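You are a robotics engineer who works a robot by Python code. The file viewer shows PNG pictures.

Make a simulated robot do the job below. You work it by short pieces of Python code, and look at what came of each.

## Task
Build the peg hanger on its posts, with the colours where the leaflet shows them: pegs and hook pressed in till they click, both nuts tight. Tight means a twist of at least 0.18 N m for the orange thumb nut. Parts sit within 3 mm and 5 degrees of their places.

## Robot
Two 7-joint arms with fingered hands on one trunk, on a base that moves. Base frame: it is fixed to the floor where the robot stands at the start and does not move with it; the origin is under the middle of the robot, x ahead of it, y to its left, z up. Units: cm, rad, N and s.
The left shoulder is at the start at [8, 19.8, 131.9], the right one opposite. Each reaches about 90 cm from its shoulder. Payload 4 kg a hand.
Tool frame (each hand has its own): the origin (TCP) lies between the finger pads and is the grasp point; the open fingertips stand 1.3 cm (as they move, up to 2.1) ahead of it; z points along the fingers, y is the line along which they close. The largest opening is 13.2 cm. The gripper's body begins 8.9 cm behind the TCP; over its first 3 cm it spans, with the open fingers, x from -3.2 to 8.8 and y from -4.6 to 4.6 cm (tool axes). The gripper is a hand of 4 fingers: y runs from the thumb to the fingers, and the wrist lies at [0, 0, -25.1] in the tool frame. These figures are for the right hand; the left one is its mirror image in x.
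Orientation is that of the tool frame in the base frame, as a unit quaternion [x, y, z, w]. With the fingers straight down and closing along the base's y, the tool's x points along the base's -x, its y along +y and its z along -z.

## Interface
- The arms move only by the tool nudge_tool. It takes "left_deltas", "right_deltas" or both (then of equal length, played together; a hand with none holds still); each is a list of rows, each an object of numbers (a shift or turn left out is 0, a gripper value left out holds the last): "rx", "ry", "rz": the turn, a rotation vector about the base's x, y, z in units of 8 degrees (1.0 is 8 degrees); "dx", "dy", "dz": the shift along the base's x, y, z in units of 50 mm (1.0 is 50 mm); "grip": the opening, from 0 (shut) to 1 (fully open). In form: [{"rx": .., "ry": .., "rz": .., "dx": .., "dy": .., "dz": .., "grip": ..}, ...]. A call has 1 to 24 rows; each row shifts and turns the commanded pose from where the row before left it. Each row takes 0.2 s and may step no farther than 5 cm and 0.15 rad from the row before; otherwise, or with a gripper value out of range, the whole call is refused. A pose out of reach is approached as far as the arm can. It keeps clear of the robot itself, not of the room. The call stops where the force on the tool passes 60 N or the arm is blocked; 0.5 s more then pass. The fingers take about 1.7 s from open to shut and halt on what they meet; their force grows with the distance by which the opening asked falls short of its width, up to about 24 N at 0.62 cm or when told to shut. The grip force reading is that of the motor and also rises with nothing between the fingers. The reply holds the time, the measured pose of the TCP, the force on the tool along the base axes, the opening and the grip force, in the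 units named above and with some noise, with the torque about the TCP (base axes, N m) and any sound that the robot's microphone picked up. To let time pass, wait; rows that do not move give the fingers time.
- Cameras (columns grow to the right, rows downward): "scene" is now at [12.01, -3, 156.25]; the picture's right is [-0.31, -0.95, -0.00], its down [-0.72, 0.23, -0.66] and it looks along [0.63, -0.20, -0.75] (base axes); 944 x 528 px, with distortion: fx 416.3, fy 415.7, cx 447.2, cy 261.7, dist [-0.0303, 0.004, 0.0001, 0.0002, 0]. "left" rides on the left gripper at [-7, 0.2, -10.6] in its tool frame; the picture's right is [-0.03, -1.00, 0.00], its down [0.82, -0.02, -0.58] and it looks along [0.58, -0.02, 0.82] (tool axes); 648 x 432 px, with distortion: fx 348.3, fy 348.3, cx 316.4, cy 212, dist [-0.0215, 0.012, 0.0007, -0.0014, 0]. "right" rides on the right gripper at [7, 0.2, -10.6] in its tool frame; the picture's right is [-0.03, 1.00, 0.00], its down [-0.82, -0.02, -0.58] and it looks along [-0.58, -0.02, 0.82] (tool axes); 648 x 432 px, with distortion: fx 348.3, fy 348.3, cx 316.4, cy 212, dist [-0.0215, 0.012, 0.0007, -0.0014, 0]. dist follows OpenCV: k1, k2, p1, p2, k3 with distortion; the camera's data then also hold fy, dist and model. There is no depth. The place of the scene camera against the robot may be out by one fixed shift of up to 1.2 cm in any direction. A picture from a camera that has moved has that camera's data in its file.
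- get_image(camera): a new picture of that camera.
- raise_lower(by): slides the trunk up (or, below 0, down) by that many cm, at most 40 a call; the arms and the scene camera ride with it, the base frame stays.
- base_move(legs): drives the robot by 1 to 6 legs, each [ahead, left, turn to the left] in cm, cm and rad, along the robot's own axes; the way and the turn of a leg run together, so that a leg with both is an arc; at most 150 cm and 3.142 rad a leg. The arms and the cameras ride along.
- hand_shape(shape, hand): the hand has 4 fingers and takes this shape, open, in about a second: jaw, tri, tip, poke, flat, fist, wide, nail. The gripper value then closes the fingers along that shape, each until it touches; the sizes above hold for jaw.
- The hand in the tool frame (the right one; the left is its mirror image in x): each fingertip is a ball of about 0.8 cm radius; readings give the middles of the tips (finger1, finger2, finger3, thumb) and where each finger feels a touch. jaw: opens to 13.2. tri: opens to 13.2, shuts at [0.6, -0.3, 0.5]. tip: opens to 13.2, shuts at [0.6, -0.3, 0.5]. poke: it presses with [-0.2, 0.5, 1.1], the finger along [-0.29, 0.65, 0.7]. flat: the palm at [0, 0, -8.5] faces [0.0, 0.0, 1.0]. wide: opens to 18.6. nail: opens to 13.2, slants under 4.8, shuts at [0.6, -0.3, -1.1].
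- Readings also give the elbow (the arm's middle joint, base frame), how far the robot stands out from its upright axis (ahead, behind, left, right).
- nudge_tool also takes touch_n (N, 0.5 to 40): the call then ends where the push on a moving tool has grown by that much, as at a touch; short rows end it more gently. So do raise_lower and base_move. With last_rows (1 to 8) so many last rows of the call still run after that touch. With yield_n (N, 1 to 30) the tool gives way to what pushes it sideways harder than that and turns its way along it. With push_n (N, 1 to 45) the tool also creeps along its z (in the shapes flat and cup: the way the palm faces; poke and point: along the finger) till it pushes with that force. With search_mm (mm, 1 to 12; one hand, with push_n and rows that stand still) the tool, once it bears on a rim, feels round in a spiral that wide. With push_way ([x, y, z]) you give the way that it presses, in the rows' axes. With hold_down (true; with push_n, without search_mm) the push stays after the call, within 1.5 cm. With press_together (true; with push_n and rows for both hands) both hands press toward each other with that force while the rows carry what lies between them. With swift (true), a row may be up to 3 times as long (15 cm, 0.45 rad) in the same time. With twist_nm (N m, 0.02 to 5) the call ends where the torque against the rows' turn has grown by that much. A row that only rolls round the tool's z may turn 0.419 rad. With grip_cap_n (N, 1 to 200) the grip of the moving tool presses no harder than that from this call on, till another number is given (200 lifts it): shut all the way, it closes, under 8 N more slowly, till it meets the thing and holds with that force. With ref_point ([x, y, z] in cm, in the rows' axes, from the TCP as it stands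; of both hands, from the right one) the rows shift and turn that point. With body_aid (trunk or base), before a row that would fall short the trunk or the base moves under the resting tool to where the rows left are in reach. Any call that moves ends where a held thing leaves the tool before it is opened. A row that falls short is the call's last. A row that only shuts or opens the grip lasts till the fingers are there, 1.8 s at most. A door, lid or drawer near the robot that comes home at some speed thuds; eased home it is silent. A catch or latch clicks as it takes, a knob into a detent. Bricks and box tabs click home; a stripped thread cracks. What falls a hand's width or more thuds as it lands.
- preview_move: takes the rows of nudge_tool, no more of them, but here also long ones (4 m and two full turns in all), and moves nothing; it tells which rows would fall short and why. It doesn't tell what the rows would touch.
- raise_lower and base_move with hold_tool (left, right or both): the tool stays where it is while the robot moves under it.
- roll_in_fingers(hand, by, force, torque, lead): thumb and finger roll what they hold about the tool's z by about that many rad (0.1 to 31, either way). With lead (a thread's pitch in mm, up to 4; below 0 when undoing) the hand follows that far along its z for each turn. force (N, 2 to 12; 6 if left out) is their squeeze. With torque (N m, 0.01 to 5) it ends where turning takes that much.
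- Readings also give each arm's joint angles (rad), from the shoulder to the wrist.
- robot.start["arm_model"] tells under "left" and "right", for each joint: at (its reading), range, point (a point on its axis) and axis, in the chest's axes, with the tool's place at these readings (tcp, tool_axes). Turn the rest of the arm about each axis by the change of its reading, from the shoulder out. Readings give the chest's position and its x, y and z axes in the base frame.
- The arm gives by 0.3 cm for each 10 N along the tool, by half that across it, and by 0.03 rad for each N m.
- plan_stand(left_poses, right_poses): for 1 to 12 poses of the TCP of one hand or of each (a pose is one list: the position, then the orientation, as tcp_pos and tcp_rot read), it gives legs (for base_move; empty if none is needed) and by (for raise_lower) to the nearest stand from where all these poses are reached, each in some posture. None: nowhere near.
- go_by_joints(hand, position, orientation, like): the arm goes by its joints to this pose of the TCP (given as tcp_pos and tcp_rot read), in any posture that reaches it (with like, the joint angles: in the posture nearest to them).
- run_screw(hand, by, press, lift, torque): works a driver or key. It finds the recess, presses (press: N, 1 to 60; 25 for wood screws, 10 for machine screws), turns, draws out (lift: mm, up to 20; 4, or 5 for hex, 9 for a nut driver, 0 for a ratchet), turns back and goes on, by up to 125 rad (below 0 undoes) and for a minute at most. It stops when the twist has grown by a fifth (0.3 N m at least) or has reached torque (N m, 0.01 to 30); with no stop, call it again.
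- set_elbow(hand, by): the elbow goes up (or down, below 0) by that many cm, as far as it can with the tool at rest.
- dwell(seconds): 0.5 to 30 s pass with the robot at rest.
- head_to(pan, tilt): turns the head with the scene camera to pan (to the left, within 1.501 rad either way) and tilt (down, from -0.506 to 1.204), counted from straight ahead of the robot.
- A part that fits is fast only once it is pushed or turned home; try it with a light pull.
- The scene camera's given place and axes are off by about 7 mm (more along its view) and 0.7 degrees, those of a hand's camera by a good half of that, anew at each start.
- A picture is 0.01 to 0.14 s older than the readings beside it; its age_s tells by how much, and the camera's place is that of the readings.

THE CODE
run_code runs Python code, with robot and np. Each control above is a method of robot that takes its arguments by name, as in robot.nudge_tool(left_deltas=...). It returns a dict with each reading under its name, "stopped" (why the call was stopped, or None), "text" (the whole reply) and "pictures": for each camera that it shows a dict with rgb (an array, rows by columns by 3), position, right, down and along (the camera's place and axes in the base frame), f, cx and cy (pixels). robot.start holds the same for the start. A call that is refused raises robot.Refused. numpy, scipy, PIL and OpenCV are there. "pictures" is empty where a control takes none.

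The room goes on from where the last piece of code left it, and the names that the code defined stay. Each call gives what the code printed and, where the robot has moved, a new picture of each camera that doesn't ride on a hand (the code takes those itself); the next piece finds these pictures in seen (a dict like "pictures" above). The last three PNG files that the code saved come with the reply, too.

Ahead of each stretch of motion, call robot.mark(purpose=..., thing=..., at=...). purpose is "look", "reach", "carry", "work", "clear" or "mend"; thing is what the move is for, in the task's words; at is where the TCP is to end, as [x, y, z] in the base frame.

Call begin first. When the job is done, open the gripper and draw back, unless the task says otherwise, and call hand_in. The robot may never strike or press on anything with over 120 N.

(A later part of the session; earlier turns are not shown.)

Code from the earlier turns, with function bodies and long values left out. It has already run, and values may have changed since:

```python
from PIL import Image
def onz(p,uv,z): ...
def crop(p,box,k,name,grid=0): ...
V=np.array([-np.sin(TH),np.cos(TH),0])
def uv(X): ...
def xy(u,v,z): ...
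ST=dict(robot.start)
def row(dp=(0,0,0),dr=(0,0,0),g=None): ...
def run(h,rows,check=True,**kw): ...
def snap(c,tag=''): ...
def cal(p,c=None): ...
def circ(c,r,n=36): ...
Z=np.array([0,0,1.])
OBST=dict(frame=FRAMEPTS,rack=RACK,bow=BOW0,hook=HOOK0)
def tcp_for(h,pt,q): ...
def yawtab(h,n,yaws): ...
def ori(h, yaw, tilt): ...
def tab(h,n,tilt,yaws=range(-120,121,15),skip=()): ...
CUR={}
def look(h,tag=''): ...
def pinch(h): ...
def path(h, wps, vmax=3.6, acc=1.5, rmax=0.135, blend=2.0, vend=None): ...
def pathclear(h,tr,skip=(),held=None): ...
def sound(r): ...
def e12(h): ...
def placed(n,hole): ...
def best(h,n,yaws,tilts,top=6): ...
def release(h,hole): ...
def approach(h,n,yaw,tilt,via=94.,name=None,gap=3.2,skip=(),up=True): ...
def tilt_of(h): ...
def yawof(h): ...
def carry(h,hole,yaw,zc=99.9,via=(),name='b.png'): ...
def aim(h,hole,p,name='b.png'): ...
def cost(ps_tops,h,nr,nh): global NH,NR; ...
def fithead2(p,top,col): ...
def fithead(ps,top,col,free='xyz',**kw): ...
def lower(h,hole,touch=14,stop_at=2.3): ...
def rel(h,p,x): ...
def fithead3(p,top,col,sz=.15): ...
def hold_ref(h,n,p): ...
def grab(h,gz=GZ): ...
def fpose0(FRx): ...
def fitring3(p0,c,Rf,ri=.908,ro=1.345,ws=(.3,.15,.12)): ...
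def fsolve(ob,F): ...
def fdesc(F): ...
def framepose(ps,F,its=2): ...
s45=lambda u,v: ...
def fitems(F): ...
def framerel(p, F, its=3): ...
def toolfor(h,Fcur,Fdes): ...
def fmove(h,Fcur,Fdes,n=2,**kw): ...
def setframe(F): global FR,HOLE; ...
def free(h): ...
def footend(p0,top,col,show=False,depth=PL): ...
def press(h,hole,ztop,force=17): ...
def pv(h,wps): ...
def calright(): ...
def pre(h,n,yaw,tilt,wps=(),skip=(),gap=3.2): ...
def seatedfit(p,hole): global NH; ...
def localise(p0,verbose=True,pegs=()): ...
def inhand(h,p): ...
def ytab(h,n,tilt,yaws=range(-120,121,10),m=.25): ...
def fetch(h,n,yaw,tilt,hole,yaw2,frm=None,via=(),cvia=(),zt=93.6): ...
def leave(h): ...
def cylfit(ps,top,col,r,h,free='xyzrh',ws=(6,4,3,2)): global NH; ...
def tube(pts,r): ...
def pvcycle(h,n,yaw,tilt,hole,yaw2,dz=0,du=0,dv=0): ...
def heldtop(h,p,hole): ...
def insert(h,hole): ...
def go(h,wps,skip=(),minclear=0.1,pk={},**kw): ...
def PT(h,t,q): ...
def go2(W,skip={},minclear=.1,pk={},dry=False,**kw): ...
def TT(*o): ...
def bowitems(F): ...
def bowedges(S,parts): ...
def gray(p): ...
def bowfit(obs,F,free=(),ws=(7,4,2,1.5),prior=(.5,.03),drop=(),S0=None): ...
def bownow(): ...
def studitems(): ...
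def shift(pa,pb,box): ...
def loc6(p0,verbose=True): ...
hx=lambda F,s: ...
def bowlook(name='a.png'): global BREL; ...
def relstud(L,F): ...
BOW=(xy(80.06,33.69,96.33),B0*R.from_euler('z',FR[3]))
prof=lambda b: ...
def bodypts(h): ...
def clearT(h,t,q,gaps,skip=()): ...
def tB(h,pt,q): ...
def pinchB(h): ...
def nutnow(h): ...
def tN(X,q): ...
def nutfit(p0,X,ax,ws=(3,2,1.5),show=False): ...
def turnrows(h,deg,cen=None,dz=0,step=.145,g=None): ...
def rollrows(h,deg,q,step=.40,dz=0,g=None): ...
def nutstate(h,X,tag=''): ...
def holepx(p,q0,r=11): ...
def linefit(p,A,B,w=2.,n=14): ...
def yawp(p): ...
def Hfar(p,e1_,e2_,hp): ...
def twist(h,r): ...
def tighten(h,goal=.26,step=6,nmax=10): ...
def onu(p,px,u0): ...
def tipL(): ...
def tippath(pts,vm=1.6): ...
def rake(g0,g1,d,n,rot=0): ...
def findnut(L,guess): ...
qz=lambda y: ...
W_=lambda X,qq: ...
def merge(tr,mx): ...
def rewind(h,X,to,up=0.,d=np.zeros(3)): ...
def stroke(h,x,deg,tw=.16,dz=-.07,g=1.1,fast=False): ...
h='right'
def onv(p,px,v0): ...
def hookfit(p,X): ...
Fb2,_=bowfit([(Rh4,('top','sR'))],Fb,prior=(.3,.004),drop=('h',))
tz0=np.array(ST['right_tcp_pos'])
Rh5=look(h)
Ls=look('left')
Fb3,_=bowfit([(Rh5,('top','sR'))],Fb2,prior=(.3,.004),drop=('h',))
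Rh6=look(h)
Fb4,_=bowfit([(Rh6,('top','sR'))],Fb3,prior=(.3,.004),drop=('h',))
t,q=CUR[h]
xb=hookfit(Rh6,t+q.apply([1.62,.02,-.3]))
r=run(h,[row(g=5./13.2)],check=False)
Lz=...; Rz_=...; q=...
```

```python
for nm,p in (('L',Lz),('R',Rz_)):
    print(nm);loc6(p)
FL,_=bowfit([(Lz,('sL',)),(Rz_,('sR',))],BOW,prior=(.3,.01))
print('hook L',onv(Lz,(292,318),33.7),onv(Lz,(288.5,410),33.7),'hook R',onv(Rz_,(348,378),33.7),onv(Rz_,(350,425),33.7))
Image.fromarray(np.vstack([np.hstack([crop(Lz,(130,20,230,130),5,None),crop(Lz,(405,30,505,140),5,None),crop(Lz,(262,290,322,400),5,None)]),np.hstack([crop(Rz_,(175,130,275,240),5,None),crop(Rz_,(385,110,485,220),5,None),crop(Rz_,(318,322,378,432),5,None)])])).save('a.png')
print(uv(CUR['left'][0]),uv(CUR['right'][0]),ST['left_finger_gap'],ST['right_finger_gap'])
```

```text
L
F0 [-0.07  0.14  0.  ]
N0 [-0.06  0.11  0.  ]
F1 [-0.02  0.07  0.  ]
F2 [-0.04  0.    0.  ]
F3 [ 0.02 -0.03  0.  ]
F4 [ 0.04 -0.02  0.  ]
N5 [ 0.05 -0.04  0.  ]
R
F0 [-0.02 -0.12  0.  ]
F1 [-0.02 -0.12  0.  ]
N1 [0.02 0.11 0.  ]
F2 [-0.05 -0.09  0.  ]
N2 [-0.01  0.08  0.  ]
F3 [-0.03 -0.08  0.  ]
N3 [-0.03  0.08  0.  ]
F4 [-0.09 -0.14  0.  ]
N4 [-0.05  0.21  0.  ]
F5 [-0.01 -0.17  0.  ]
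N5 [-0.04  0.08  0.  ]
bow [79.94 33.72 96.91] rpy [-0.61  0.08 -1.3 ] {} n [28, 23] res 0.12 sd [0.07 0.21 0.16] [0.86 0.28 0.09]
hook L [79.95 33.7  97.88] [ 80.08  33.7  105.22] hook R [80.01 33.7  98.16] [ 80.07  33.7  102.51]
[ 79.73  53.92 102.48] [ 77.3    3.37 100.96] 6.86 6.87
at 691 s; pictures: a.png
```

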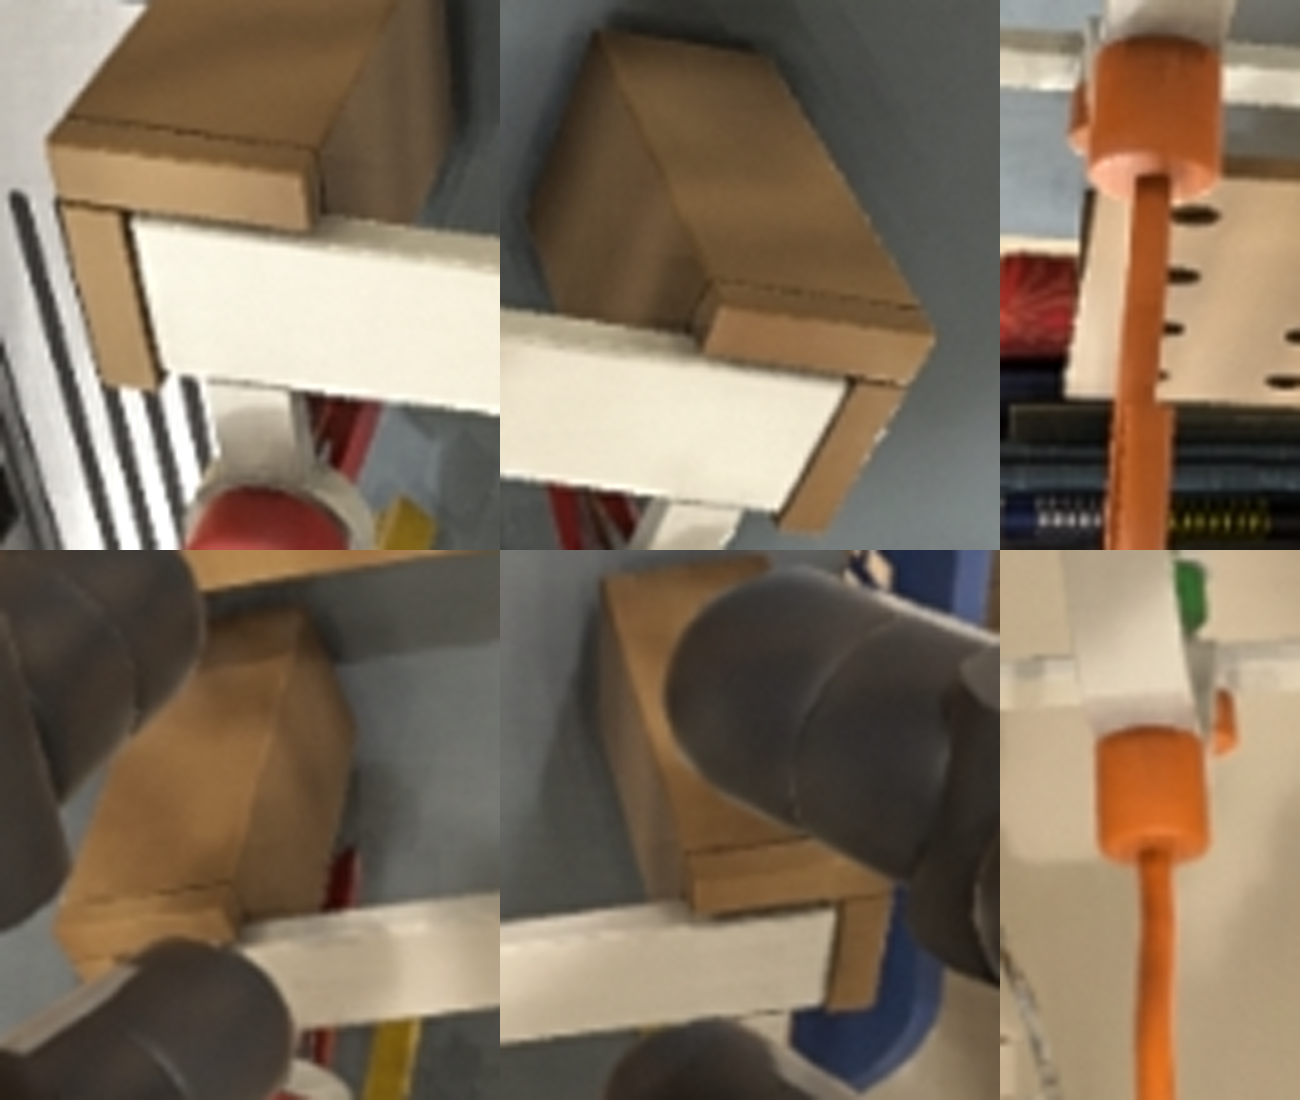

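Request:
hand_in()

```text
Handed in.
```

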